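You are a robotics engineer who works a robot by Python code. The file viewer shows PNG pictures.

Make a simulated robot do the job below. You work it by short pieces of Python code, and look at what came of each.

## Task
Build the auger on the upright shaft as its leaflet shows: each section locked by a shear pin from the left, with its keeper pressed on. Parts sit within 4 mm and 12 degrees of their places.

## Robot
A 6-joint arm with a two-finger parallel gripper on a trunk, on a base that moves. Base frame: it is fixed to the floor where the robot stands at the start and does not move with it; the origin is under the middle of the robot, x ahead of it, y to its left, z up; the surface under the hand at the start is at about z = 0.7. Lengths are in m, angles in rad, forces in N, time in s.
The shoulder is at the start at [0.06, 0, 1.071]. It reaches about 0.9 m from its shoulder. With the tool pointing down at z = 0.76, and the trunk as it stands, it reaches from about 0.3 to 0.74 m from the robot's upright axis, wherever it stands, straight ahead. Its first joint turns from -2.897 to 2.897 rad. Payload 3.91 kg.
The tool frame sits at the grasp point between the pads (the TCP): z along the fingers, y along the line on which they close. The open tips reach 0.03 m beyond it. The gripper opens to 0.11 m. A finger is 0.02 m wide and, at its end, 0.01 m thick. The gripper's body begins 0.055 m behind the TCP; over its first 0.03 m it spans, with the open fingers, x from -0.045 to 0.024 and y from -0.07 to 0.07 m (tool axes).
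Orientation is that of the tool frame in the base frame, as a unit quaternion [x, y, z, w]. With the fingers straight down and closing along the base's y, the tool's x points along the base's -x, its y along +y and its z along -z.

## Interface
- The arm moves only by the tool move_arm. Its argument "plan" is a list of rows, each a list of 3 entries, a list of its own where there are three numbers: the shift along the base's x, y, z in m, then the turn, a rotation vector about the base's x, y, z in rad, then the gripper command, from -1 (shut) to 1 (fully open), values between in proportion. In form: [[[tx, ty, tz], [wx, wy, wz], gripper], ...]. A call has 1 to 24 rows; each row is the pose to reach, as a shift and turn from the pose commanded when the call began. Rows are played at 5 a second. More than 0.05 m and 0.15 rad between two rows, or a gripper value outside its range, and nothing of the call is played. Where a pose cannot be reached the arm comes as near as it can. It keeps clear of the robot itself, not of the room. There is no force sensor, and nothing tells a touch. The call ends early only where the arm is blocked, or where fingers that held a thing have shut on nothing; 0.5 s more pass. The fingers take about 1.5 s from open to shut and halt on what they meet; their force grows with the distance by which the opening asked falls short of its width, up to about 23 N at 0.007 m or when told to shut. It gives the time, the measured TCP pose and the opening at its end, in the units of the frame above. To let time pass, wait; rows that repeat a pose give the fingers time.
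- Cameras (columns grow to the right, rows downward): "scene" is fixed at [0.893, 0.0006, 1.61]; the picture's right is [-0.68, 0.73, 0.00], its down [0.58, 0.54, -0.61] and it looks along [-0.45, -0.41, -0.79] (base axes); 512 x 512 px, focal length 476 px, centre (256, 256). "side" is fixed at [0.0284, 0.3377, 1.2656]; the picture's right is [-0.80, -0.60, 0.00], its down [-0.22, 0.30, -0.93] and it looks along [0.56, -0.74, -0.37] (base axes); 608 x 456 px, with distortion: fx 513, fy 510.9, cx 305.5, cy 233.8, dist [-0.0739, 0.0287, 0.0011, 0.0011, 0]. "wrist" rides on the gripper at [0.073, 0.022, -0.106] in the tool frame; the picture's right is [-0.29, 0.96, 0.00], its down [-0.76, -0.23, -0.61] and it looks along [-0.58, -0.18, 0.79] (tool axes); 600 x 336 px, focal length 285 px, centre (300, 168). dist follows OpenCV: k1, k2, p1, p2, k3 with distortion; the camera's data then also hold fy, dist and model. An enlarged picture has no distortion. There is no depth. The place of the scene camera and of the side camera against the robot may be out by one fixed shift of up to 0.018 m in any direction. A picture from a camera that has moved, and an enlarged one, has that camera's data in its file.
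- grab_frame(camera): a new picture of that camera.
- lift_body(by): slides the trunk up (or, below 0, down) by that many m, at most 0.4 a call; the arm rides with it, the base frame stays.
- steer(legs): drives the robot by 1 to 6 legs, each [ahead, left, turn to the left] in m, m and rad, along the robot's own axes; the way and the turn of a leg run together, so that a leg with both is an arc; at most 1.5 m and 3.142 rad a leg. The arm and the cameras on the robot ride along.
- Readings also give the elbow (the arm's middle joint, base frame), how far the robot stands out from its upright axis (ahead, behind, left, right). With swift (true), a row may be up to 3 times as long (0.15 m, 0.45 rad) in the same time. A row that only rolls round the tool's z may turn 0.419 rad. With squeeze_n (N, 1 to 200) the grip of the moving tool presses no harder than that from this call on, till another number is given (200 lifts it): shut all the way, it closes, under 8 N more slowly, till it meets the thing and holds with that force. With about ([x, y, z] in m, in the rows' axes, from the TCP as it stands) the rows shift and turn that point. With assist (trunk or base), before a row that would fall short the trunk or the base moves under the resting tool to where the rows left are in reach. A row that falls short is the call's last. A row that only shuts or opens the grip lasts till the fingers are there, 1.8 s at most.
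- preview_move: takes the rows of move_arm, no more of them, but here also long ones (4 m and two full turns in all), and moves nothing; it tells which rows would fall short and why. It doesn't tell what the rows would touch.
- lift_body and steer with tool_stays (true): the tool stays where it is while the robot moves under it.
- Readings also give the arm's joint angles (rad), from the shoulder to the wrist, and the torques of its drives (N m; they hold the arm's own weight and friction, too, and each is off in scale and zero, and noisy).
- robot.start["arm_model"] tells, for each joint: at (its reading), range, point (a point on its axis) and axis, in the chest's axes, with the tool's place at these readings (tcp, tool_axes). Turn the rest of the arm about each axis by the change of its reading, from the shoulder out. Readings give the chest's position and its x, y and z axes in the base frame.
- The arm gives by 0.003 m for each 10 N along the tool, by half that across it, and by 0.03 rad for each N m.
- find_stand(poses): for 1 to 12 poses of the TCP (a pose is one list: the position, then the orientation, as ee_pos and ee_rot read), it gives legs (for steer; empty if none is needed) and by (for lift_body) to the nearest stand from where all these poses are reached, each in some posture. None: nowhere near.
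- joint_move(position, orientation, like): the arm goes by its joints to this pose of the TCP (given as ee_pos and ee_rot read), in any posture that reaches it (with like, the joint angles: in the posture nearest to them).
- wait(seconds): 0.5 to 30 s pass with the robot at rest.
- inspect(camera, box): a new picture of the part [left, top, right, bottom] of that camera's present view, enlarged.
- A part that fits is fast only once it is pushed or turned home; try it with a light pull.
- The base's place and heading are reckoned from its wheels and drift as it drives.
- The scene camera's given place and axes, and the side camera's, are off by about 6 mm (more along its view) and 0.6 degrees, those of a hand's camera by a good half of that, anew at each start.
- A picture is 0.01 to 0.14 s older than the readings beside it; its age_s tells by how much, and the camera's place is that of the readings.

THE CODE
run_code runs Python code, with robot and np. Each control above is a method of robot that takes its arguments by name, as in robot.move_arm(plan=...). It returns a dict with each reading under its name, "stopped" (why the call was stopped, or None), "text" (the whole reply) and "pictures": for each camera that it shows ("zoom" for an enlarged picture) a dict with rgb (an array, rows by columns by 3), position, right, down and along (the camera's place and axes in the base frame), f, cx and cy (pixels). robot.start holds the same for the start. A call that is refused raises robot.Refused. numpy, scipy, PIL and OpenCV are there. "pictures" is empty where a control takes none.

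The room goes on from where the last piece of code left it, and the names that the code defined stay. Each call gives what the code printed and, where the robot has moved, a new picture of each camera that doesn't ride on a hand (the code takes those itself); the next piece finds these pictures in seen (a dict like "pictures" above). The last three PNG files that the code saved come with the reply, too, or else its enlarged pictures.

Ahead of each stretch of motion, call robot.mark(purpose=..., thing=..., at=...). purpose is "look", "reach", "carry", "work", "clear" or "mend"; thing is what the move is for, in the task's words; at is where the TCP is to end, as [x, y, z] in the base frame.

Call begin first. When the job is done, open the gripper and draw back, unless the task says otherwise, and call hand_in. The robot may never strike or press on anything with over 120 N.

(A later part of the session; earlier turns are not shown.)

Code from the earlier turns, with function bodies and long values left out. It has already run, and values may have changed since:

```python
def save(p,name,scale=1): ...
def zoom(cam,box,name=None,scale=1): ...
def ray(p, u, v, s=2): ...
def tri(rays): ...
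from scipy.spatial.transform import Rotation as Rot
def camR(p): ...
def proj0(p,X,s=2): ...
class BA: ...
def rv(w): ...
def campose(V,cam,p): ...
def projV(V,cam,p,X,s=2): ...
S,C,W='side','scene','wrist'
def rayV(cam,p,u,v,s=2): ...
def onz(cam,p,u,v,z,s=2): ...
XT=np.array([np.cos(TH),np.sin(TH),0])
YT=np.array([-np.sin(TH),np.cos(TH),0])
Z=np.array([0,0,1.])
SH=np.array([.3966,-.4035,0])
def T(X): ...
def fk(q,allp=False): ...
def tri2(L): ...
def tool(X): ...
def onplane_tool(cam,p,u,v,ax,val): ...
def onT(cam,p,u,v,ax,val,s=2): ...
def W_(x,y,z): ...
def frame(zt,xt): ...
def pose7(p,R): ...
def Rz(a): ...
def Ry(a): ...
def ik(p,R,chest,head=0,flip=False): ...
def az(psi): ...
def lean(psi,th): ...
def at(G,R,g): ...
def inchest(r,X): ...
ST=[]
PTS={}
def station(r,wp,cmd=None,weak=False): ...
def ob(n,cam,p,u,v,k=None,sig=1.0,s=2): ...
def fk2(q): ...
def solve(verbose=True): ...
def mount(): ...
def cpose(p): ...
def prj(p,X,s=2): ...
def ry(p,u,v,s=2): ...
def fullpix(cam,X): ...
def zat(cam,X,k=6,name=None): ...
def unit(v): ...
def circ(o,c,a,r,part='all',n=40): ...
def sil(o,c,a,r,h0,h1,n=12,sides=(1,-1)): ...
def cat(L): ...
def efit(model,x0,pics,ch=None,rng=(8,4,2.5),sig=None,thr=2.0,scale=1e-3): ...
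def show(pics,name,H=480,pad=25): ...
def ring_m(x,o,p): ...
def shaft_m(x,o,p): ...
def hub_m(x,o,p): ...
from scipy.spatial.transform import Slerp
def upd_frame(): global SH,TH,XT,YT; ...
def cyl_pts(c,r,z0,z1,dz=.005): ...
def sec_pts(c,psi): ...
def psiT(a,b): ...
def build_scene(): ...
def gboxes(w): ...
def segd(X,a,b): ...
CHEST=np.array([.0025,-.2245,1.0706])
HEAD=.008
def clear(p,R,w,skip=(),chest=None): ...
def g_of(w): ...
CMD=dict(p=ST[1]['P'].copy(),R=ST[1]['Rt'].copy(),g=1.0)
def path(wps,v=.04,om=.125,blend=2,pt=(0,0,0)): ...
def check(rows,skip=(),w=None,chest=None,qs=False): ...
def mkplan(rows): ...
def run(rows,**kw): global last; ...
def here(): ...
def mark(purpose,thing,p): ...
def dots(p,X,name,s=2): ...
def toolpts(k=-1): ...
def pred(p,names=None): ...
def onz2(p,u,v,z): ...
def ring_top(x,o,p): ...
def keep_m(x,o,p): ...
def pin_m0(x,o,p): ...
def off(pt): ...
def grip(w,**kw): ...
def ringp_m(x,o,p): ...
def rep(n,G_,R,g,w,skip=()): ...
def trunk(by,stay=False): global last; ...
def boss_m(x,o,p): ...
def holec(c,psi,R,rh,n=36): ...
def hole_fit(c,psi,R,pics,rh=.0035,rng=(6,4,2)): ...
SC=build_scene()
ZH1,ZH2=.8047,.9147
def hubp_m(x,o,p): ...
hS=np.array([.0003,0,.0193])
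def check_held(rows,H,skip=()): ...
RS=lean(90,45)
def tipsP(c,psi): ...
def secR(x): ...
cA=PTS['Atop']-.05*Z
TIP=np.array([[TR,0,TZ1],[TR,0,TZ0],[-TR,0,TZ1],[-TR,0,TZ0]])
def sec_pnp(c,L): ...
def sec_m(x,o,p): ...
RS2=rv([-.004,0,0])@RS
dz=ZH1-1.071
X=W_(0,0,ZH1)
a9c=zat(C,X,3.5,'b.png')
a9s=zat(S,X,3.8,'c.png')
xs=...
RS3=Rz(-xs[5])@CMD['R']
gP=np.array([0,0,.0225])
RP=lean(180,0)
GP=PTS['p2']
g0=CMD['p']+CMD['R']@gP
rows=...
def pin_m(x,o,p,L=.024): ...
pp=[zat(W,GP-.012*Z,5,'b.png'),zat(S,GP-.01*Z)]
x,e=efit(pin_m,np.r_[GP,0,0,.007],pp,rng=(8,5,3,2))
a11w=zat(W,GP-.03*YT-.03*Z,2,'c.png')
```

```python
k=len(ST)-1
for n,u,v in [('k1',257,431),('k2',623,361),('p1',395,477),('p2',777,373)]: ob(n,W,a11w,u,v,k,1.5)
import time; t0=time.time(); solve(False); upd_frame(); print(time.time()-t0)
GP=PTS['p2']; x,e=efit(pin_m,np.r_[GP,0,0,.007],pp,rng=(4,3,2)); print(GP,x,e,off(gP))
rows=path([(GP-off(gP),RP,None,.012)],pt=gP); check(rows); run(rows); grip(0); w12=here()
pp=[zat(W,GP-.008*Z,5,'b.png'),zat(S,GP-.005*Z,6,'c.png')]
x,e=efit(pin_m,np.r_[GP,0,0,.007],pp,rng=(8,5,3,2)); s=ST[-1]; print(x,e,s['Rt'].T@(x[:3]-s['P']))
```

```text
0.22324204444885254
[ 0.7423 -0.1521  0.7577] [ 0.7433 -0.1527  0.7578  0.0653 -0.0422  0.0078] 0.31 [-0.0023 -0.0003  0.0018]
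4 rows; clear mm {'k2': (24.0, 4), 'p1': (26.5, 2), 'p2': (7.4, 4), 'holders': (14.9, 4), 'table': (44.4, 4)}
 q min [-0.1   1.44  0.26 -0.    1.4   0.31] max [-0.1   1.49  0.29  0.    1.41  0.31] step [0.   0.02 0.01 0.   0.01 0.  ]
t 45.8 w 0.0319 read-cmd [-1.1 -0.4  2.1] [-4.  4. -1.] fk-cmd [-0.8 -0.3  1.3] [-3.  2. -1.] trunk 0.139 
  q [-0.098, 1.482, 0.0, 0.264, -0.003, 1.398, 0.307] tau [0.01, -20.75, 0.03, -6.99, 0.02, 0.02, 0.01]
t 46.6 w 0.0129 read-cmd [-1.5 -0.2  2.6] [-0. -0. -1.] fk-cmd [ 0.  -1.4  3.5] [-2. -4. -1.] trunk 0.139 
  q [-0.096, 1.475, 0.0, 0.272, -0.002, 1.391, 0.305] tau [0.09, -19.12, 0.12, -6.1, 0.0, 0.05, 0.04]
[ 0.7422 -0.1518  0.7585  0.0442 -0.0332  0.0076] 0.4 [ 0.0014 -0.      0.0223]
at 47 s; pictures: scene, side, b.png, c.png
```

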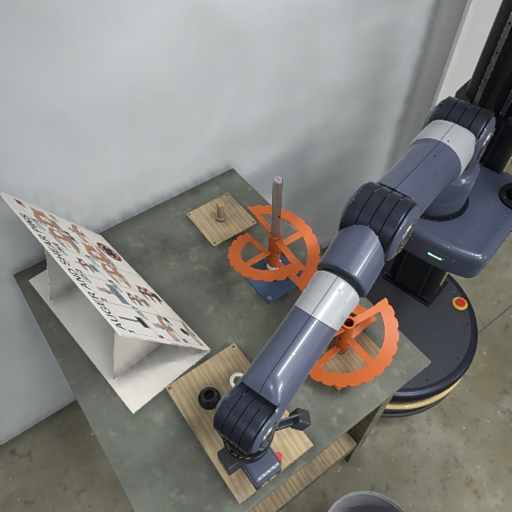

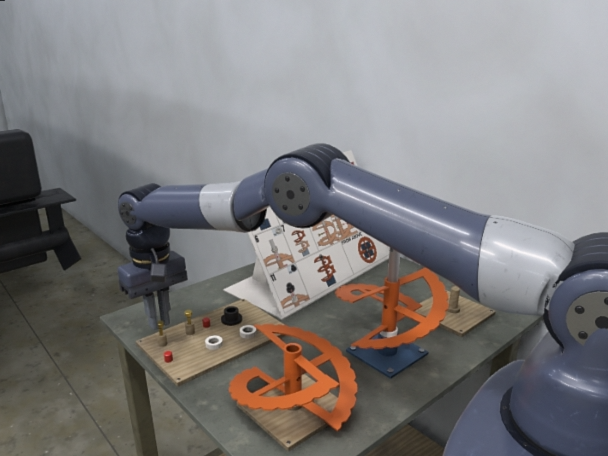

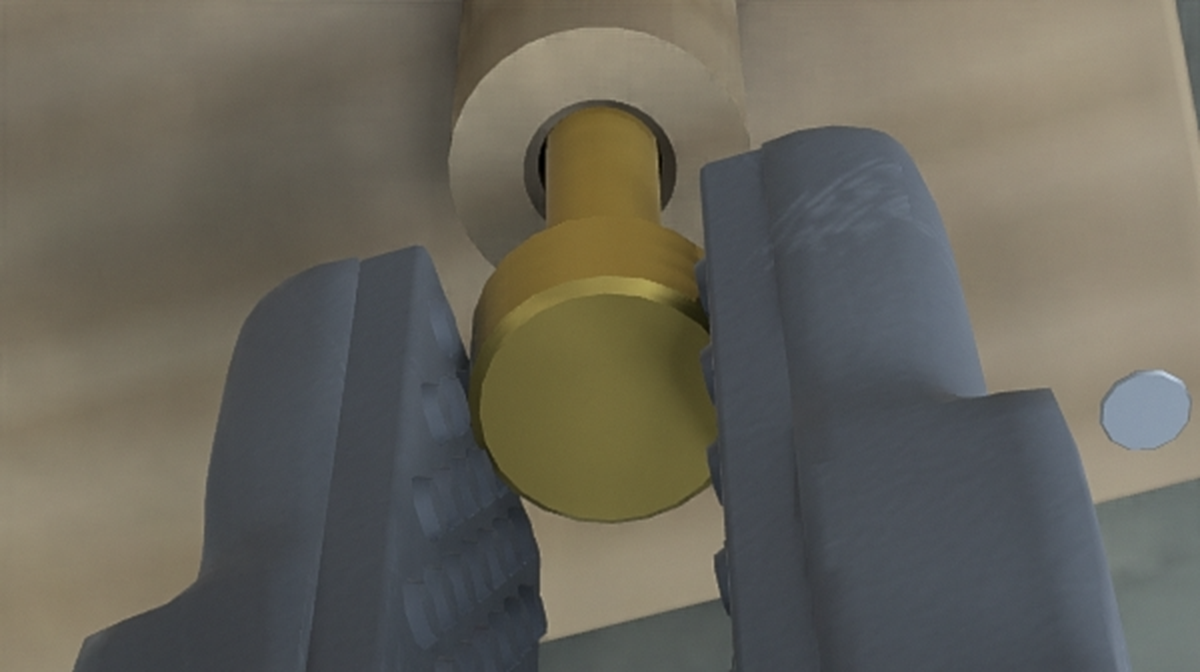

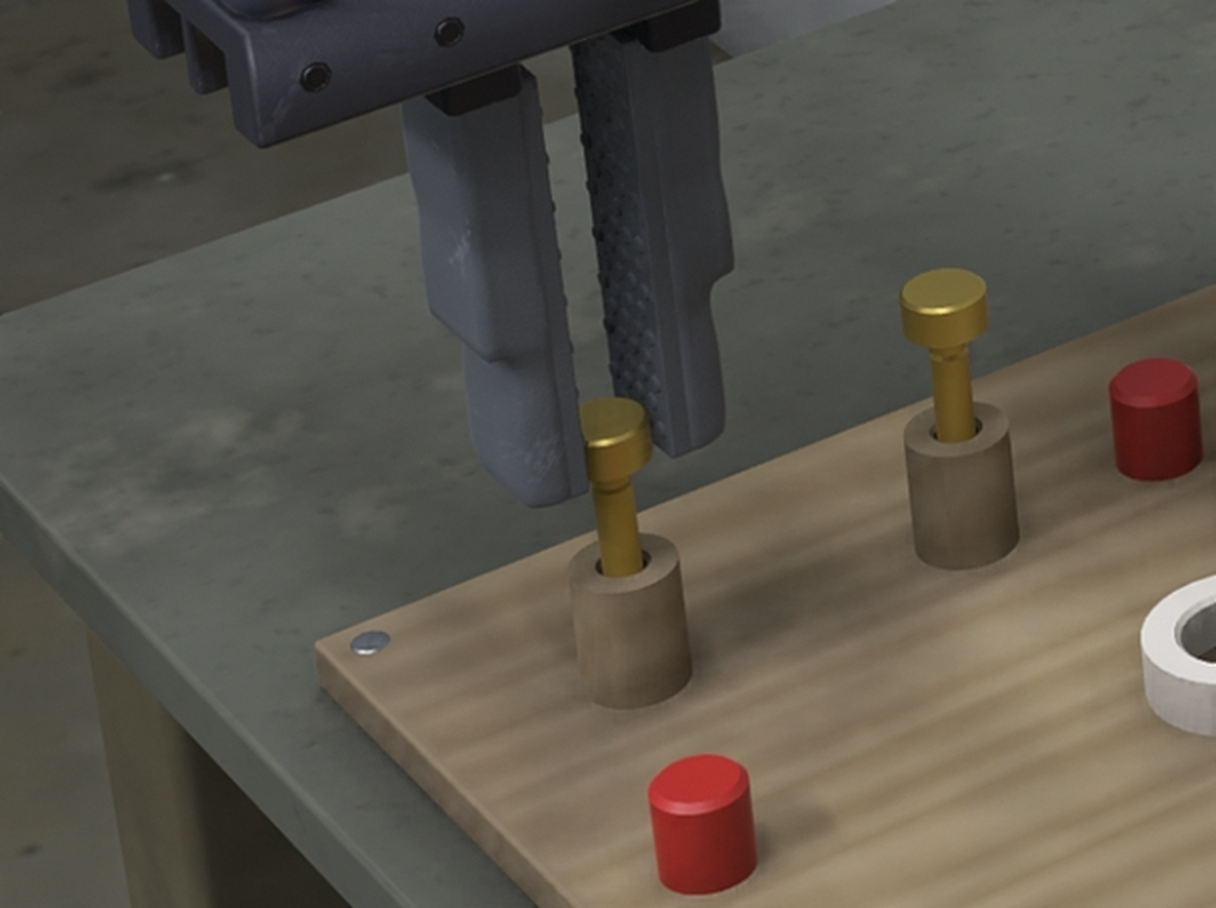

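```python
a12s=pp[1]; K2old=PTS['k2'].copy()
K2=onz2(a12s,698,779,PTS['k2'][2]); print('keeper now',T(K2),'moved',np.linalg.norm(K2-K2old))
SC['k2']=cyl_pts(K2,.0075,.7085,.7245); SC['pegB']=cyl_pts(PTS['Btop'],.0095,.708,.764)
def clear(p,R,w,skip=(),chest=None):
    chest=CHEST if chest is None else chest
    q=ik(p,R,chest,HEAD); out={}
    if q is None: return None,{'ik':-1}
    sh=chest+Rz(HEAD)@[.06,0,0]; el=sh+Rz(HEAD-q[0])@Ry(q[1])@[-.03,0,.364]; wr=p-.205*R[:,2]
    caps=[(p-.12*R[:,2],wr,.044),(wr,wr+1e-4,.056),(wr,el,.052),(el,sh,.07)]; B=gboxes(w)
    for n,X in SC.items():
        if n in skip: continue
        Y=(X-p)@R; d=np.maximum(B[:,None,0]-Y,Y-B[:,None,1]); d=np.linalg.norm(np.maximum(d,0),axis=2)+np.minimum(d.max(2),0)
        out[n]=min([d.min()]+[segd(X,a,b).min()-r for a,b,r in caps])
    cs=np.array([[b[i,0],b[j,1],b[k,2]] for b in B for i in(0,1) for j in(0,1) for k in(0,1)])@R.T+p
    out['table']=min([cs[:,2].min()]+[min(a[2],b[2])-r for a,b,r in caps])-.7085
    out['wall']=min([((cs-SH)@YT).min()]+[min((a-SH)@YT,(b-SH)@YT)-r for a,b,r in caps])+.36
    return q,out
X=SC['S1']; far=np.hypot(*(X-SH)[:,:2].T)>.0139; SC['S1']=X[far]; SC['hub1']=X[~far]
def slant(out,phi,th):
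    """tool leans by th from the outward axis towards the direction phi (0 up, 90 towards the robot); th<0: camera on the inner side"""
    u=np.cos(np.radians(phi))*Z-np.sin(np.radians(phi))*XT; t=np.radians(abs(th))
    return frame(-out*np.cos(t)-u*np.sin(t),(1 if th>=0 else -1)*(u*np.cos(t)-out*np.sin(t)))
def gcorner(th,d):
    t=np.radians(abs(th)); return np.array([np.sign(th)*(.009-d*np.sin(t)),0,.03-d*np.cos(t)])
skip=[n for n in SC if n not in ('S1','A','shaft','pegB')]
for th in (25,30,35,40,45,-35,-45):
    L=[]
    for phi in (20,35,50,65,80,95):
        R=slant(YT,phi,th); g=gcorner(th,.0075); m={}
        for dy,w in ((0,.024),(.025,.014),(.05,.014)):
            q,o=clear(at(W_(0,.0212+dy,ZH1),R,g),R,w,skip)
            for n in ('S1','A'): m[n]=min(m.get(n,9),o[n])
        L.append((phi,int(1000*m['S1']),int(1000*m['A']),round(float(q[6]),1)))
    print(th,L)
print('keeper')
for th in (8,12,16,20,25):
    L=[]
    for phi in (-40,-20,0,30,60,90):
        R=slant(-YT,phi,th); g=np.array([0,0,.024]); m={}
        for dy,w in ((0,.024),(.02,.015)):
            q,o=clear(at(W_(0,-.026-dy,ZH1),R,g),R,w,skip)
            for n in ('S1','pegB','wall'): m[n]=min(m.get(n,9),o[n])
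        L.append((phi,int(1000*m['S1']),int(1000*m['pegB']),int(1000*m['wall']),round(float(q[5]),2)))
    print(th,L)
```

```text
keeper now [0.2378 0.3242 0.7244] moved 0.0728915130105027
25 [(20, -14, 0, 0.1), (35, -12, 0, 0.4), (50, -9, -7, 0.7), (65, -5, -22, 1.1), (80, -4, -45, 1.4), (95, -8, -53, 1.6)]
30 [(20, -14, 12, 0.1), (35, -11, 12, 0.4), (50, -7, 2, 0.8), (65, -3, -13, 1.1), (80, -5, -39, 1.4), (95, -9, -47, 1.7)]
35 [(20, -12, 21, 0.1), (35, -9, 21, 0.5), (50, -3, 12, 0.8), (65, 0, -5, 1.2), (80, -5, -30, 1.5), (95, -9, -32, 1.7)]
40 [(20, -7, 32, 0.0), (35, -4, 32, 0.5), (50, 2, 23, 0.9), (65, 1, 2, 1.3), (80, -6, -21, 1.6), (95, -10, -21, 1.8)]
45 [(20, -7, 43, 0.0), (35, -4, 42, 0.5), (50, 2, 34, 1.0), (65, 1, 12, 1.3), (80, -6, -6, 1.6), (95, -11, -8, 1.9)]
-35 [(20, -12, -11, -3.1), (35, -9, -9, -2.7), (50, -3, -7, -2.3), (65, 0, -7, -2.0), (80, -5, -30, -1.7), (95, -9, -32, -1.4)]
-45 [(20, -7, 9, -3.1), (35, -4, 6, -2.6), (50, 2, 2, -2.2), (65, 1, 0, -1.8), (80, -6, -6, -1.5), (95, -11, -8, -1.3)]
keeper
8 [(-40, -3, 14, 31, 1.97), (-20, -2, 17, 31, 1.93), (0, 0, 18, 31, 1.89), (30, 1, 16, 31, 1.86), (60, -2, 9, 31, 1.87), (90, 0, -1, 31, 1.92)]
12 [(-40, -5, 23, 34, 1.95), (-20, -4, 27, 34, 1.89), (0, -3, 28, 34, 1.83), (30, -4, 25, 34, 1.79), (60, -4, 17, 34, 1.81), (90, 0, 3, 34, 1.88)]
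16 [(-40, -6, 33, 37, 1.94), (-20, -7, 37, 37, 1.85), (0, -7, 39, 37, 1.77), (30, -7, 35, 37, 1.72), (60, -5, 25, 37, 1.74), (90, -1, 10, 37, 1.84)]
20 [(-40, -6, 40, 42, 1.92), (-20, -9, 44, 42, 1.81), (0, -9, 47, 42, 1.71), (30, -8, 42, 42, 1.65), (60, -6, 34, 42, 1.68), (90, -1, 18, 42, 1.8)]
25 [(-40, -6, 49, 50, 1.9), (-20, -9, 54, 50, 1.75), (0, -10, 57, 50, 1.64), (30, -9, 51, 50, 1.56), (60, -8, 43, 50, 1.6), (90, -2, 29, 50, 1.75)]
at 47 s; pictures: none, as the robot has not moved
```

```python
def sec_pts(c,psi,edges=False):
    L=[]
    for o in (0,180):
        for a in np.linspace(-180,0,91):
            for r in ((.0735,.105) if edges else (.0735,.081,.089,.097,.105)):
                for t in ((.0015,) if edges else (-.0015,.0015)): L.append(c+(min(r,.1+.0016*min(-a,180+a)))*az(psi+o+a)+Z*(.042+.084*a/180+t))
        for a in (-175,-90,-5):
            for r in np.linspace(.014,.0735,20):
                for s in (-.007,.007):
                    for t in ((.0015,) if edges else (-.0015,.0015)): L.append(c+r*az(psi+o+a)+s*az(psi+o+a+90)+Z*(.042+.084*a/180+s*.33+t))
    return np.array(L)
X=W_(0,0,ZH1); p=zat(S,X,3.8); dots(p,sec_pts(X,90,True),'a.png'); p=zat(C,X,4.5); dots(p,sec_pts(X,90,True),'b.png')
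SC['S1']=sec_pts(X,90); SC['A']=np.vstack([sec_pts(cA,180),cyl_pts(cA,.0137,cA[2]-.05,cA[2]+.05)])
for th in (40,45,50,55):
    L=[]
    for phi in (48,52,56,60,64):
        R=slant(YT,phi,th); g=gcorner(th,.0075); m={}
        for dy,w in ((0,.02),(.012,.014),(.025,.014),(.037,.014),(.05,.014)):
            q,o=clear(at(W_(0,.0212+dy,ZH1),R,g),R,w,skip)
            for n in ('S1','A'): m[n]=min(m.get(n,9),o[n])
        L.append((phi,round(1000*float(m['S1']),1),int(1000*m['A'])))
    print(th,L,q.round(2))
```

```text
40 [(48, 0.3, 25), (52, 2.6, 20), (56, 5.0, 15), (60, 3.3, 9), (64, 1.0, 3)] [-0.35  1.1   0.    2.06 -1.66  1.29  1.23]
45 [(48, 1.9, 35), (52, 3.7, 30), (56, 5.5, 26), (60, 3.6, 20), (64, 1.0, 14)] [-0.34  1.08  0.    2.12 -1.78  1.27  1.31]
50 [(48, 1.7, 41), (52, 3.5, 36), (56, 5.3, 31), (60, 3.6, 26), (64, 0.7, 21)] [-0.31  1.07  0.    2.19 -1.91  1.26  1.38]
55 [(48, 1.4, 44), (52, 3.4, 42), (56, 5.1, 36), (60, 3.3, 31), (64, 0.2, 26)] [-0.28  1.06  0.    2.24 -2.05  1.28  1.46]
at 47 s; pictures: a.png, b.png
```

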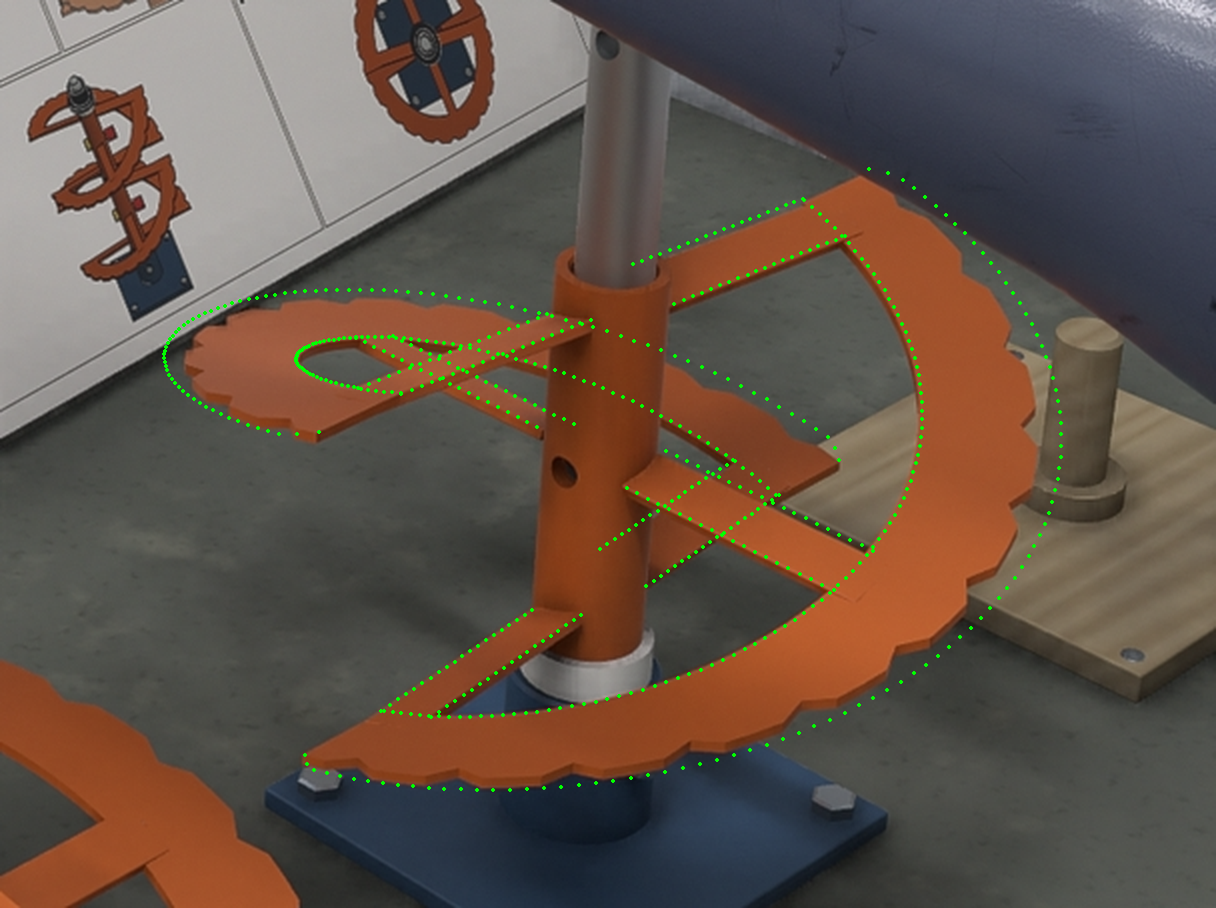

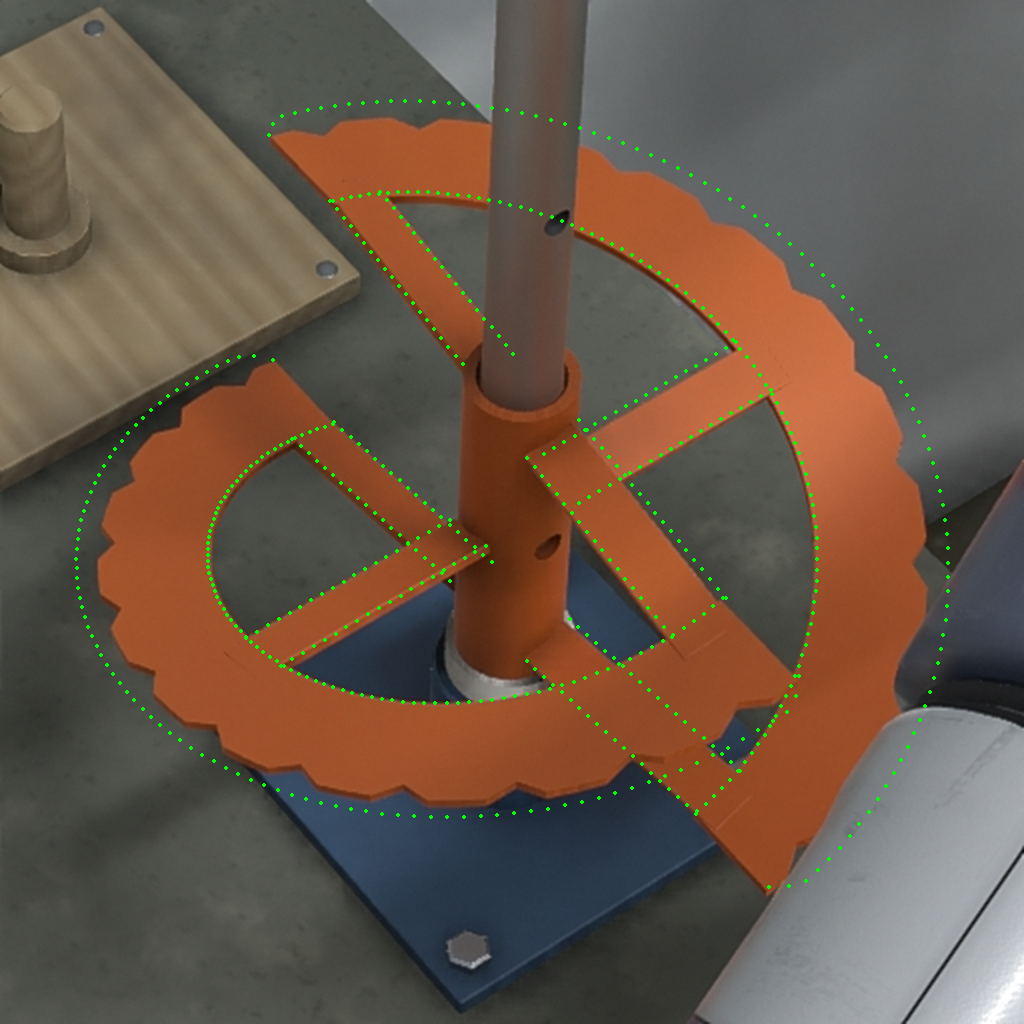

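```python
def sec_pts(c,psi):
    L=[]
    for o in (0,180):
        for a in np.linspace(-180,0,91):
            for r in (.0735,.08,.087,.094,.1005):
                for t in (-.0015,.0015): L.append(c+r*az(psi+o+a)+Z*(.042+.084*a/180+t))
        for a in (-175,-90,-5):
            for r in np.linspace(.014,.0735,20):
                for s in (-.007,.007):
                    for t in (-.0015,.0015): L.append(c+r*az(psi+o+a)+s*az(psi+o+a+90)+Z*(.042+.084*a/180+s*.33+t))
    return np.array(L)
SC['S1']=sec_pts(X,90); SC['A']=np.vstack([sec_pts(cA,180),cyl_pts(cA,.0137,cA[2]-.05,cA[2]+.05)])
gP=gcorner(42,.0076); RP=lean(155,42); print(gP)
mark('mend','first shear pin, gripped at a slant to clear the second section',at(GP,RP,gP))
grip(.028)
rows=path([(GP+[.0012,.0003,-.0008],RP,None)],om=.11,pt=gP); check(rows); run(rows); w13=here()
a13w=zat(W,GP-.01*Z,2.6,'a.png'); a13c=zat(C,CMD['p'],5,'b.png'); pred(a13w); pred(a13c)
```

```text
[0.0039 0.     0.0244]
t 47.2 w 0.0277 read-cmd [-1.4 -0.5  2.4] [-2.  0. -1.] fk-cmd [-0.4 -1.5  3.1] [-2. -1. -1.] trunk 0.139 
  q [-0.096, 1.477, 0.0, 0.269, -0.002, 1.395, 0.305] tau [-0.29, -20.12, 0.31, -7.23, 0.02, 0.09, 0.05]
10 rows; clear mm {'k2': (44.1, 1), 'p1': (25.4, 10), 'p2': (5.1, 10), 'holders': (13.9, 6), 'table': (38.5, 5)}
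 q min [-0.27  1.23  0.32 -1.    0.67  0.33] max [-0.1   1.46  0.99 -0.01  1.34  1.65] step [0.03 0.06 0.14 0.18 0.15 0.23]
t 50.0 w 0.0277 read-cmd [0.2 1.7 1.4] [ 0. -2. -2.] fk-cmd [-0.1 -0.5  2.3] [ 3. -1. -2.] trunk 0.139 
  q [-0.272, 1.232, 0.0, 0.99, -0.995, 0.684, 1.646] tau [-0.2, -17.85, 0.06, -5.73, -0.31, 0.18, 0.09]
wrist {'k1': (31, 464), 'k2': (401, 261), 'p1': (230, 615), 'p2': (621, 431), ('f', 1, 1): (770, 314), ('f', 1, -1): (474, 396), ('f', -1, 1): (814, 483), ('f', -1, -1): (538, 554)}
scene {'ring2': (494, 58), 'ring3': (672, 374), 'k1': (130, 151), 'k2': (317, 483), 'p1': (240, 260), 'p2': (440, 552), 'n1': (356, 906), ('f', 1, 1): (462, 662), ('f', 1, -1): (430, 482), ('f', -1, 1): (377, 661), ('f', -1, -1): (347, 478), ('s', 1, 2): (957, 682), ('s', 1, 1): (924, 544), ('s', 1, -1): (850, 227), ('s', 1, -2): (821, 103), ('s', -1, 2): (748, 679), ('s', -1, 1): (718, 536), ('s', -1, -1): (649, 207), ('s', -1, -2): (623, 79)}
at 50 s; pictures: scene, side, a.png, b.png
```

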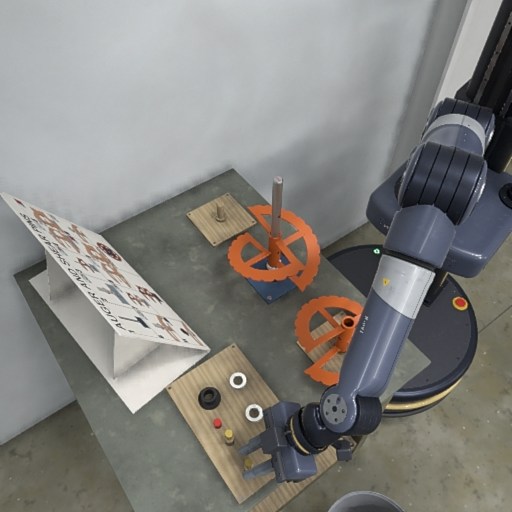

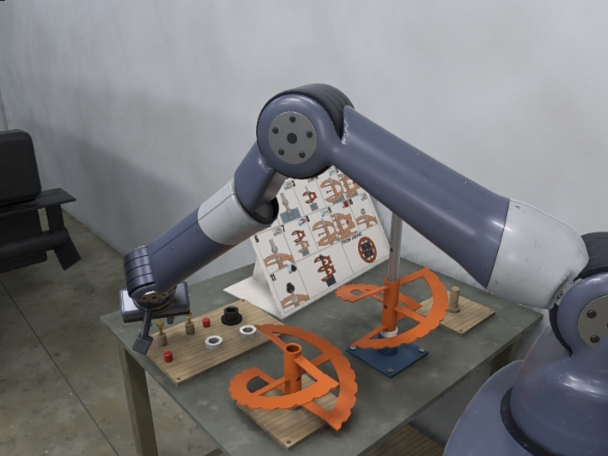

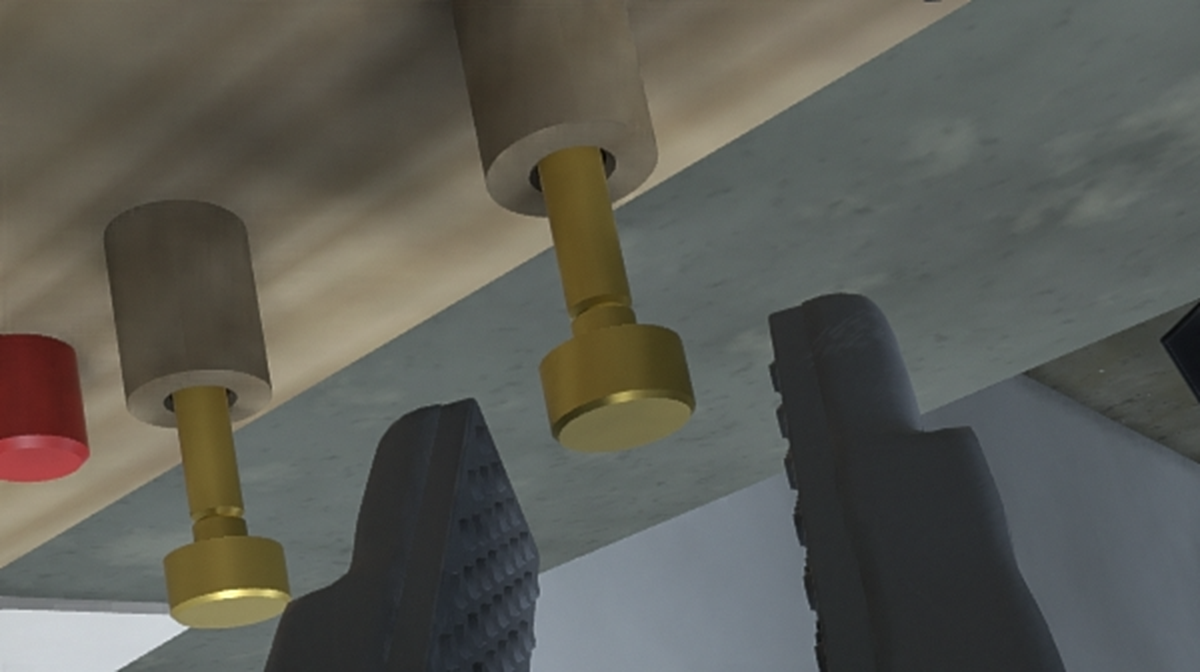

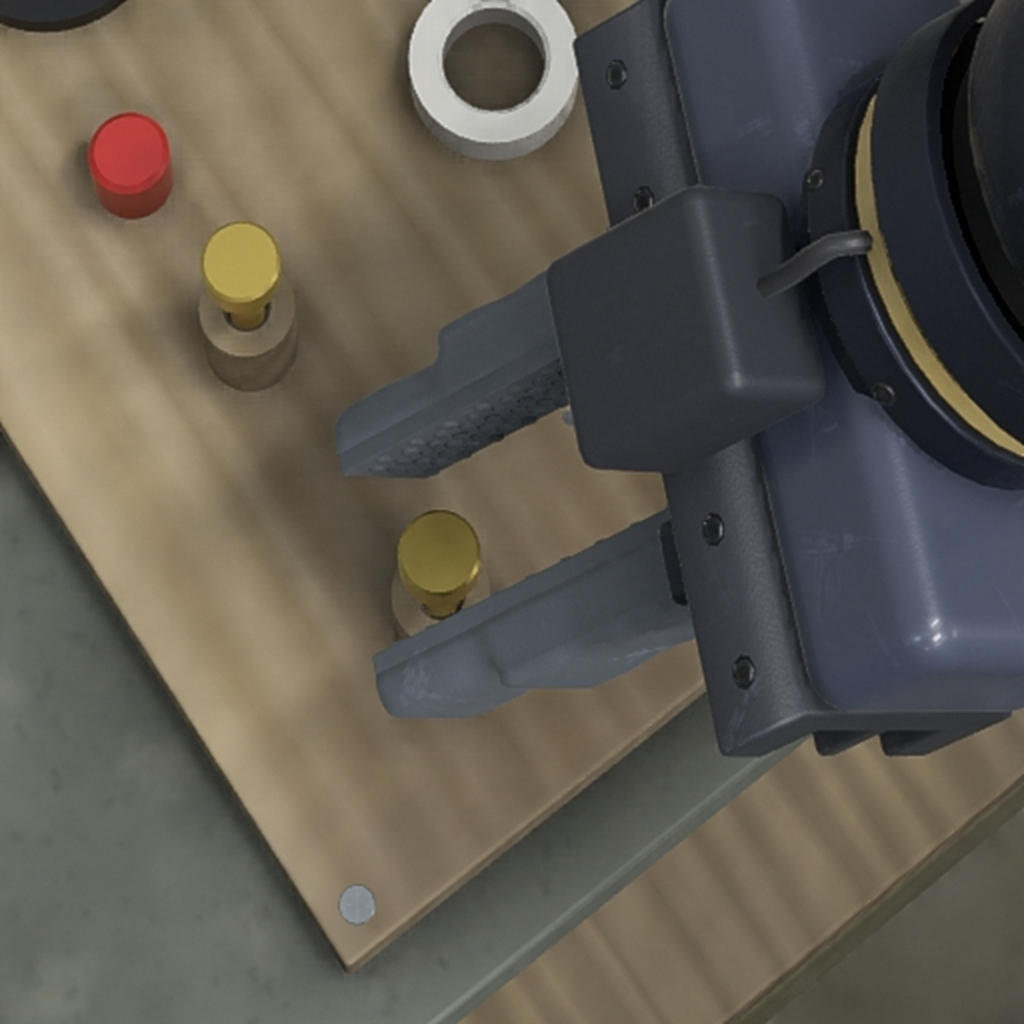

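```python
k=len(ST)-1
for n,u,v in [(('s',-1,2),743,671),(('s',-1,1),712,528),(('s',-1,-1),643,200),(('s',-1,-2),616,73)]: ob(n,C,a13c,u,v,k,1.2)
for n,u,v in [('p1',230,612),('p2',625,423),('k1',32,463)]: ob(n,W,a13w,u,v,k,1.5)
for n,u,v in [(('f',1,1),769,315),(('f',1,-1),473,398),(('f',-1,-1),539,556)]: ob(n,W,a13w,u,v,k,2.5)
solve(); upd_frame(); s=ST[-1]
pp=[zat(W,GP-.012*Z,5),zat(C,GP)]
x,e=efit(pin_m,np.r_[PTS['p2'],0,0,.0075],pp,rng=(6,4,3,2)); print(x,e,s['Rt'].T@(x[:3]-s['P']),gP); show(pp,'a.png')
print('corner rel head',1000*(s['P']+s['Rt']@[.01,0,.03]-x[:3]))
```

```text
rms 0.45 bad []
side [ 0.0081 -0.0029  0.0041  0.0029  0.0045  0.0026]
scene [-0.0023 -0.0034 -0.005   0.0027  0.0006 -0.0054]
wrist [-0.0032 -0.0025  0.0063  0.004  -0.0045  0.0016]
tool [ 0.0096  0.0009  0.03    0.0233  0.0252  0.046  -0.064 ]
top [ 0.3968 -0.3978  1.0075] [0.4566 0.4243 0.5194]
ring3 [ 0.6848 -0.1486  0.7185] [0.4562 0.4492 0.5275]
Btop [ 0.3538 -0.6081  0.8165] [0.5615 0.5993 0.5083]
k2 [ 0.7428 -0.1818  0.7242] [0.453  0.4409 0.5344]
[ 0.7424 -0.1522  0.7578  0.0052 -0.0091  0.0072] 0.25 [ 0.0047 -0.0008  0.0249] [0.0039 0.     0.0244]
corner rel head [ 0.0546  0.9918 -7.2843]
at 50 s; pictures: a.png
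```

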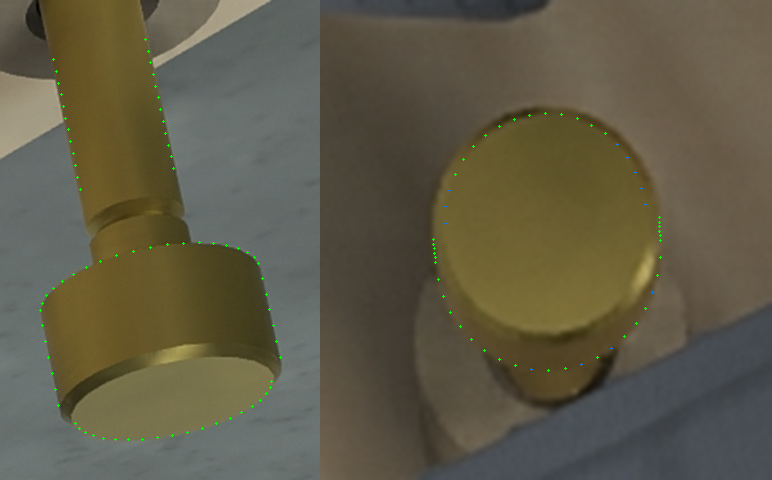

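```python
p1_=CMD['p']-.0008*RP[:,1]+.0005*az(155)
run([(p1_,RP,g_of(.02)),(p1_,RP,-1)]); w14=here(); s=ST[-1]
pp=[zat(W,GP-.012*Z,5,'b.png'),zat(C,GP)]
x,e=efit(pin_m,np.r_[PTS['p2'],0,0,.007],pp,rng=(10,5,3,2)); print(x,e,s['Rt'].T@(x[:3]-s['P'])); show(pp,'a.png')
```

```text
t 51.0 w 0.0125 read-cmd [ 0.2 -0.4  3. ] [0. 1. 0.] fk-cmd [ 0.2 -1.3  2. ] [-0.  1. -3.] trunk 0.139 
  q [-0.271, 1.232, 0.0, 0.991, -0.995, 0.686, 1.644] tau [-0.24, -18.01, -0.01, -5.84, -0.36, 0.13, 0.07]
[ 0.7424 -0.1519  0.7585  0.0004  0.0093  0.007 ] 0.38 [0.0049 0.0001 0.0247]
at 51 s; pictures: scene, side, b.png, a.png
```

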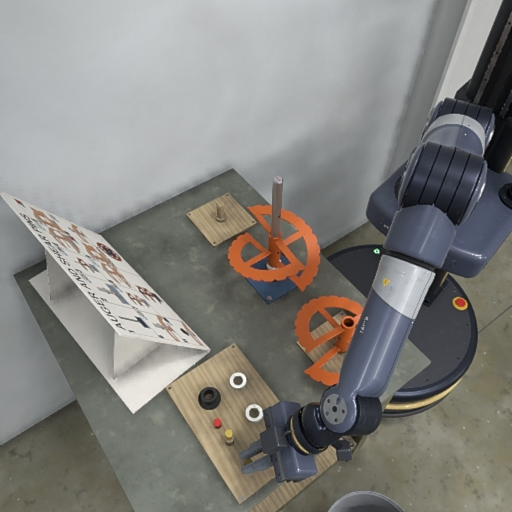

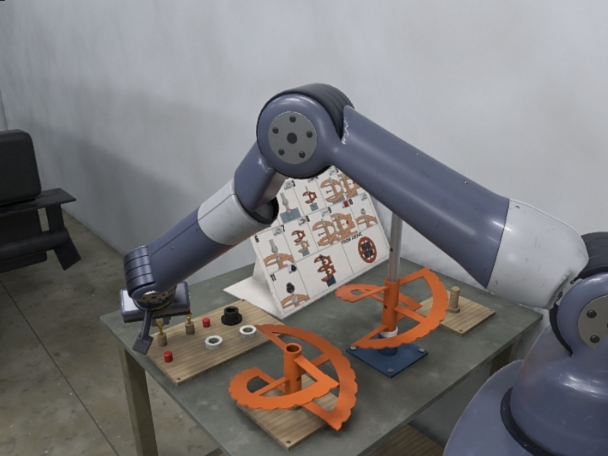

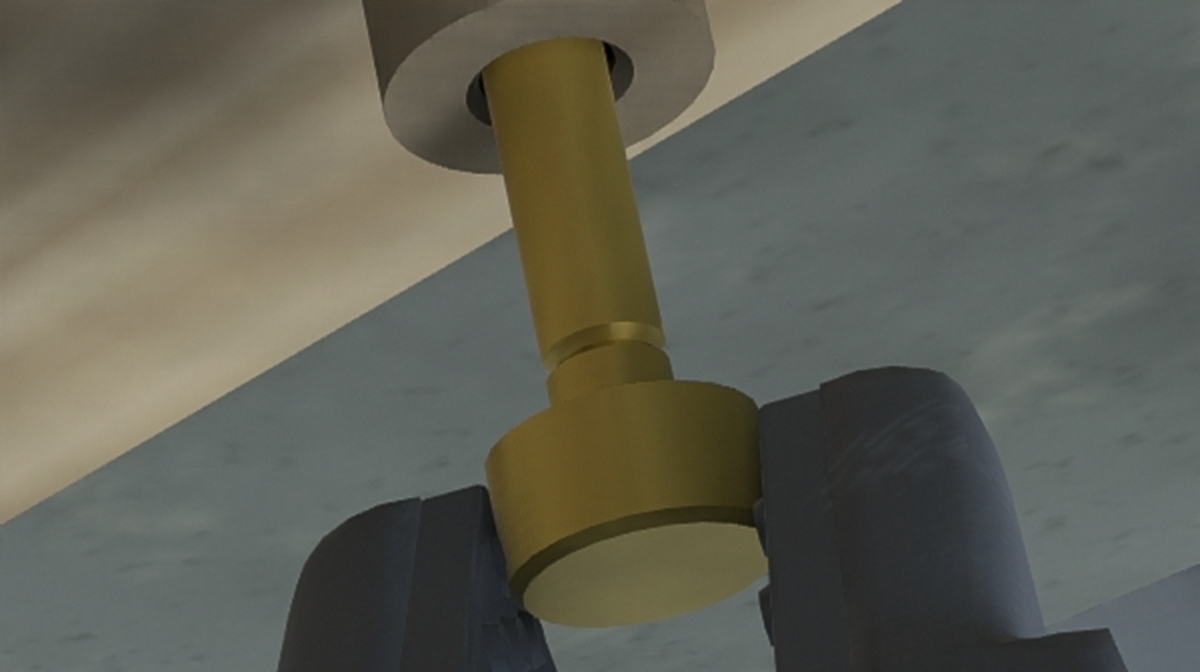

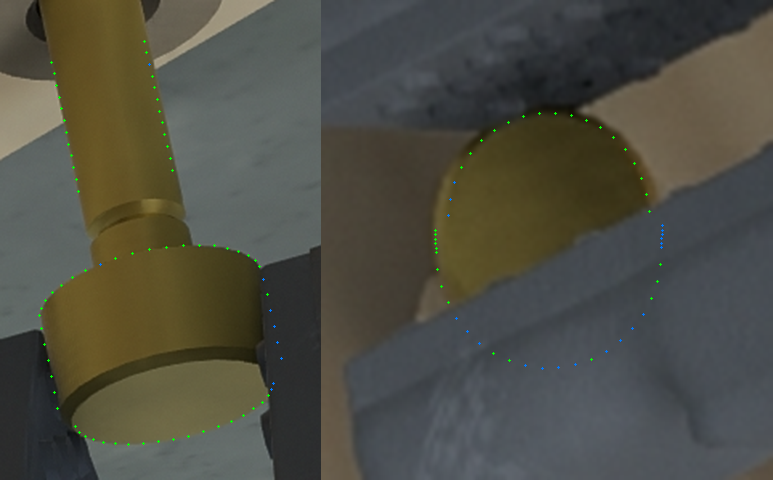

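```python
hP=np.array([.0049,0,.0247]); aP=RP.T@Z
SC.pop('p2',None); HELD=np.array([hP-aP*t for t in np.linspace(0,.049,12)])
RI=slant(YT,56,42); U=np.cos(np.radians(56))*Z-np.sin(np.radians(56))*XT; print(T(SH+RI@aP))
g0=CMD['p']+CMD['R']@hP; pre=W_(0,.0137+.049+.006,ZH1-.0015)
mid=Slerp([0,1],Rot.from_matrix([RP,RI]))
rows=path([(g0+.04*Z,RP,None,.015),(W_(.19,.26,.89),mid(.3).as_matrix(),None),(W_(.0,.15,.895),mid(.85).as_matrix(),None),(pre+.055*U+.02*YT,RI,None,.025),(pre,RI,None,.016)],om=.11,pt=hP)
check(rows,w=.0125,qs=True); check_held(rows,HELD); print(robot.preview_move(plan=mkplan(rows[-24:]))['text'])
```

```text
[0. 1. 0.]
26 rows; clear mm {'A': (18.9, 26), 'p1': (32.9, 1), 'holders': (18.2, 1), 'S1': (12.6, 25), 'hub1': (48.1, 26), 'table': (44.4, 1)}
 q min [-0.5   0.68  0.99 -1.67  0.69  0.86] max [-0.27  1.23  2.18 -0.94  1.19  1.64] step [0.04 0.07 0.08 0.07 0.05 0.09]
[[-0.27  1.23  0.99 -0.99  0.69  1.64]
 [-0.27  1.2   1.   -0.98  0.69  1.62]
 [-0.27  1.17  1.01 -0.96  0.71  1.59]
 [-0.28  1.13  1.05 -0.95  0.73  1.53]
 [-0.29  1.06  1.11 -0.94  0.78  1.45]
 [-0.3   1.    1.18 -0.94  0.82  1.36]
 [-0.31  0.94  1.24 -0.94  0.87  1.26]
 [-0.33  0.88  1.31 -0.95  0.92  1.18]
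 [-0.34  0.83  1.37 -0.97  0.96  1.11]
 [-0.35  0.8   1.44 -1.    0.99  1.06]
 [-0.37  0.77  1.52 -1.04  1.01  1.02]
 [-0.39  0.75  1.59 -1.08  1.04  0.99]
 [-0.4   0.73  1.66 -1.11  1.06  0.95]
 [-0.42  0.71  1.74 -1.15  1.09  0.92]
 [-0.44  0.69  1.81 -1.18  1.12  0.9 ]
 [-0.47  0.68  1.89 -1.22  1.14  0.87]
 [-0.49  0.68  1.96 -1.25  1.16  0.86]
 [-0.5   0.7   2.03 -1.29  1.17  0.87]
 [-0.5   0.75  2.09 -1.35  1.17  0.92]
 [-0.49  0.81  2.14 -1.42  1.17  0.98]
 [-0.48  0.88  2.17 -1.48  1.18  1.05]
 [-0.45  0.94  2.18 -1.54  1.19  1.08]
 [-0.41  0.97  2.15 -1.59  1.19  1.09]
 [-0.36  1.    2.12 -1.63  1.19  1.08]
 [-0.33  1.02  2.1  -1.66  1.18  1.08]
 [-0.32  1.03  2.09 -1.67  1.18  1.08]]
 held {'shaft': (10.8, 26), 'k2': (46.3, 1), 'p1': (45.9, 5), 'holders': (8.7, 3), 'S1': (17.8, 25), 'hub1': (7.1, 26)}
every row is in reach
at 51 s; pictures: scene, side
```

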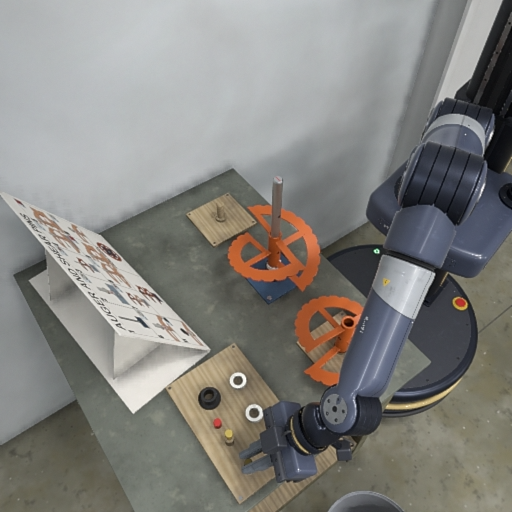

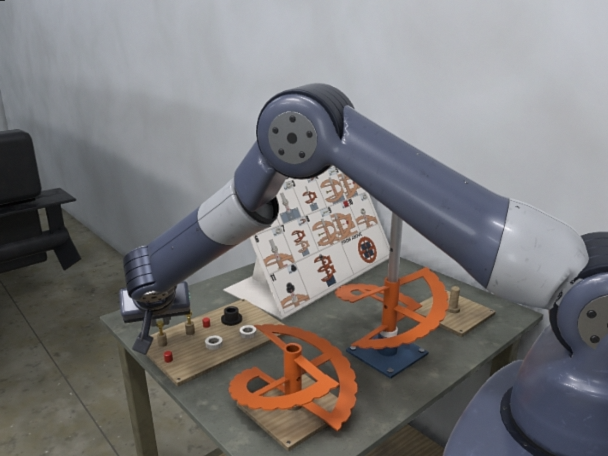

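```python
rows=path([(g0+.044*Z,RP,None,.016),(W_(.19,.26,.89),mid(.3).as_matrix(),None),(W_(.0,.15,.895),mid(.85).as_matrix(),None),(pre+.055*U+.02*YT,RI,None,.027),(pre,RI,None,.018)],om=.128,pt=hP)
check(rows,w=.0125); check_held(rows,HELD)
mark('carry','first shear pin to the left hole',rows[-1][0])
run(rows); w15=here(); s=ST[-1]
X=W_(0,.035,ZH1); a15w=zat(W,X,3,'a.png'); a15c=zat(C,X,6,'b.png')
```

```text
24 rows; clear mm {'A': (18.9, 24), 'p1': (32.9, 1), 'holders': (18.3, 1), 'S1': (12.6, 23), 'hub1': (48.1, 24), 'table': (44.5, 1)}
 q min [-0.5   0.68  0.99 -1.67  0.69  0.86] max [-0.27  1.23  2.18 -0.94  1.19  1.64] step [0.05 0.08 0.09 0.07 0.06 0.1 ]
 held {'shaft': (10.8, 24), 'k2': (46.3, 1), 'p1': (46.7, 4), 'holders': (9.3, 1), 'S1': (17.8, 23), 'hub1': (7.1, 24)}
t 56.8 w 0.0125 read-cmd [-1.8 -0.1  1.7] [ 2.  7. -1.] fk-cmd [-0.3 -1.1  1.2] [ 3.  3. -2.] trunk 0.139 
  q [-0.316, 1.023, 0.0, 2.089, -1.674, 1.18, 1.073] tau [0.01, -11.67, -0.02, 0.68, -0.03, 1.46, 0.09]
at 57 s; pictures: scene, side, a.png, b.png
```

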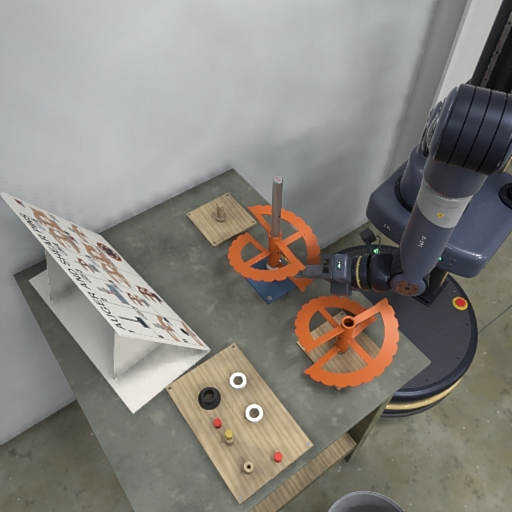

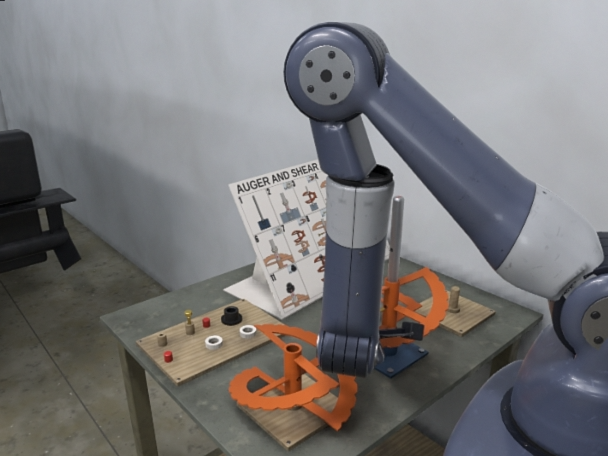

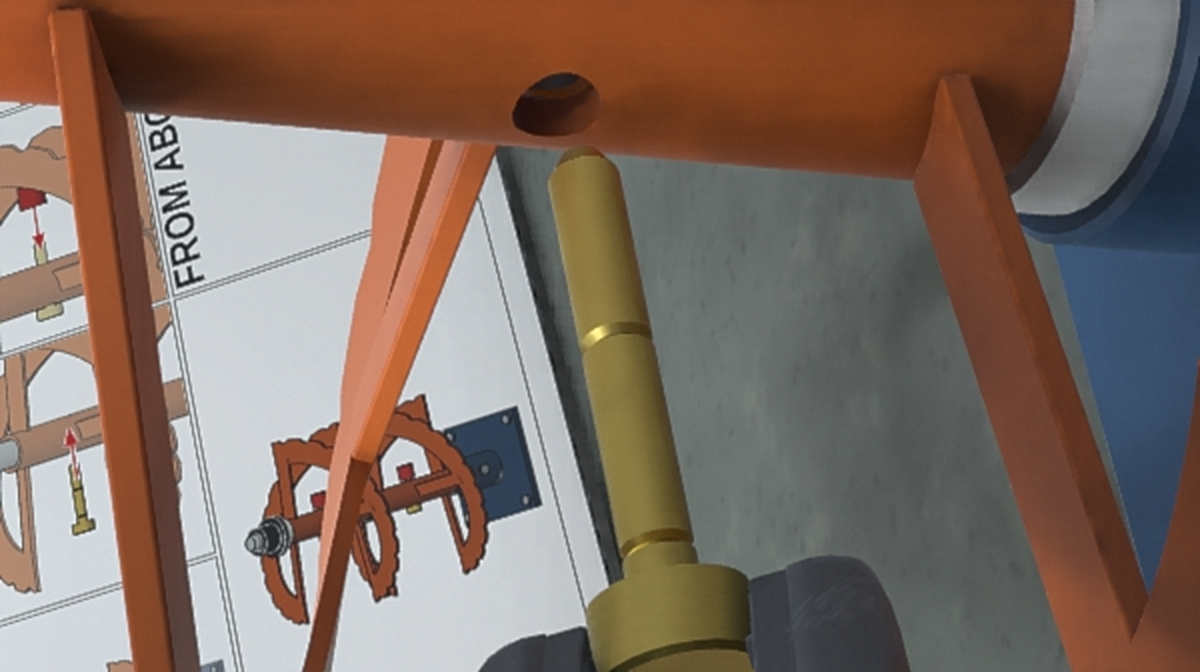

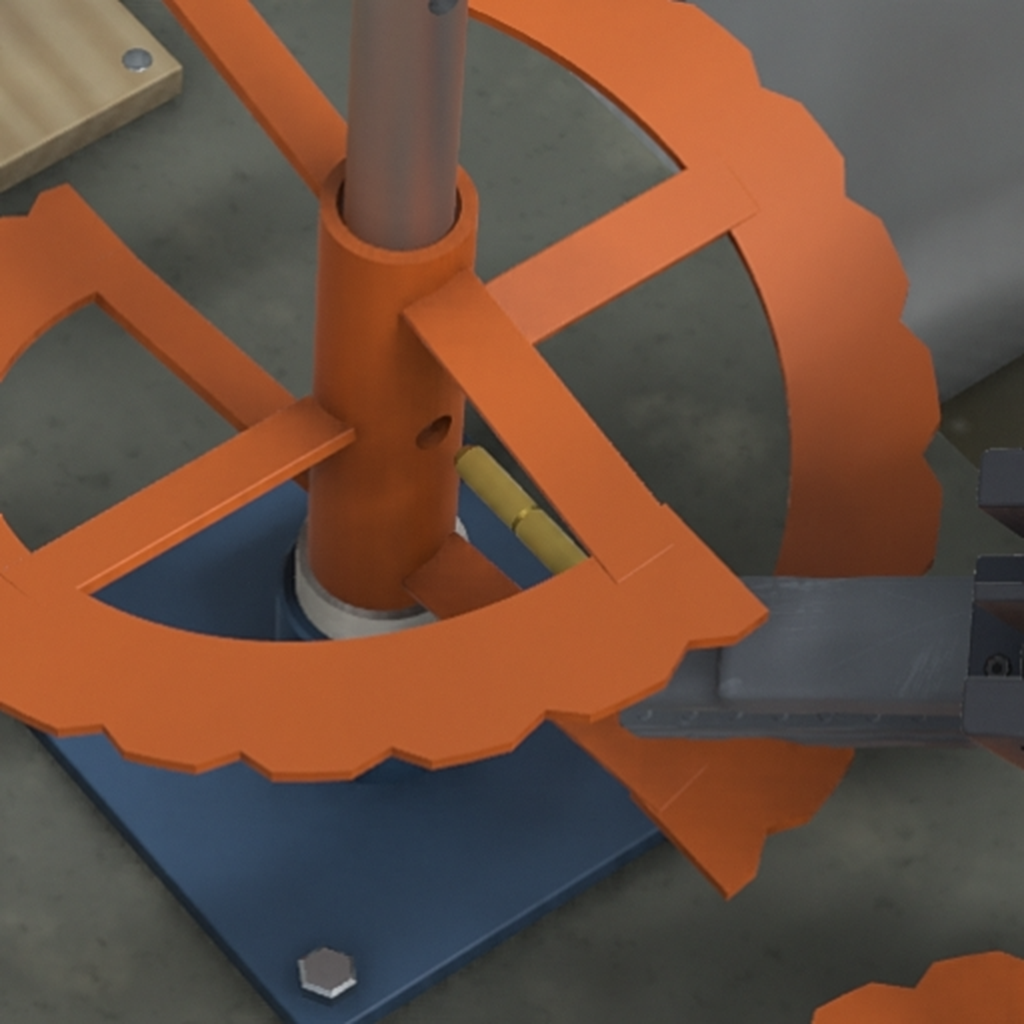

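```python
def hubhole_m(zc,side=90):
    def m(x,o,p):
        c=W_(0,0,zc)+x[:3]; L=[sil(o,c,Z,.0137,-.032,.032,24)]
        if (o-c)@az(side)>.02: L.append(holec(c,side,.0137,.004))
        else: L.append(holec(c,side+180,.0137,.004))
        return cat(L)
    return m
def anchor(p,model,rng=(10,5,3,2)):
    """shift this picture's camera so that the fixed model falls on its image"""
    p.pop('dp',None); x,e=efit(model,np.zeros(3),[p],rng=rng,sig=[.0004]*3); p['dp']=-x; print(' anchor',p['cam'],(1000*x).round(2),e)
_cp=cpose
def cpose(p):
    o,R=_cp(p); return o+p.get('dp',0),R
anchor(a15w,hubhole_m(ZH1)); anchor(a15c,hubhole_m(ZH1),(4,2)); show([a15w,a15c],'a.png',350)
def pinh_m(x,o,p):
    c=W_(x[0],x[1],x[2]); a=unit(YT+x[3]*XT+x[4]*Z)   # c: tip
    if p['cam']==W: return cat([sil(o,c,a,.003,.003,.036,30),circ(o,c+a*(x[5]-.007),a,.007,'near'),circ(o,c+a*.0015,a,.003,'near')])
    return cat([sil(o,c,a,.003,.003,p.get('len',.026),20),circ(o,c+a*.0015,a,.003,'near')])
tip=T(s['P']+s['Rt']@(hP-.049*aP)); print(tip)
x,e=efit(pinh_m,np.r_[tip,0,0,.049],[a15w,a15c],rng=(10,6,3,2)); print('tip',x[:3]-[0,0,ZH1],'slopes',x[3:5],'L',x[5],e); show([a15w,a15c],'b.png')
```

```text
anchor wrist [ 0.87 -2.77 -0.85] 0.23
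 anchor scene [-0.11 -0.14 -0.72] 0.3
[-0.0017  0.0188  0.8047]
tip [-0.0013  0.0202 -0.0004] slopes [0.0042 0.012 ] L 0.0470830200007305 0.4
at 57 s; pictures: a.png, b.png
```

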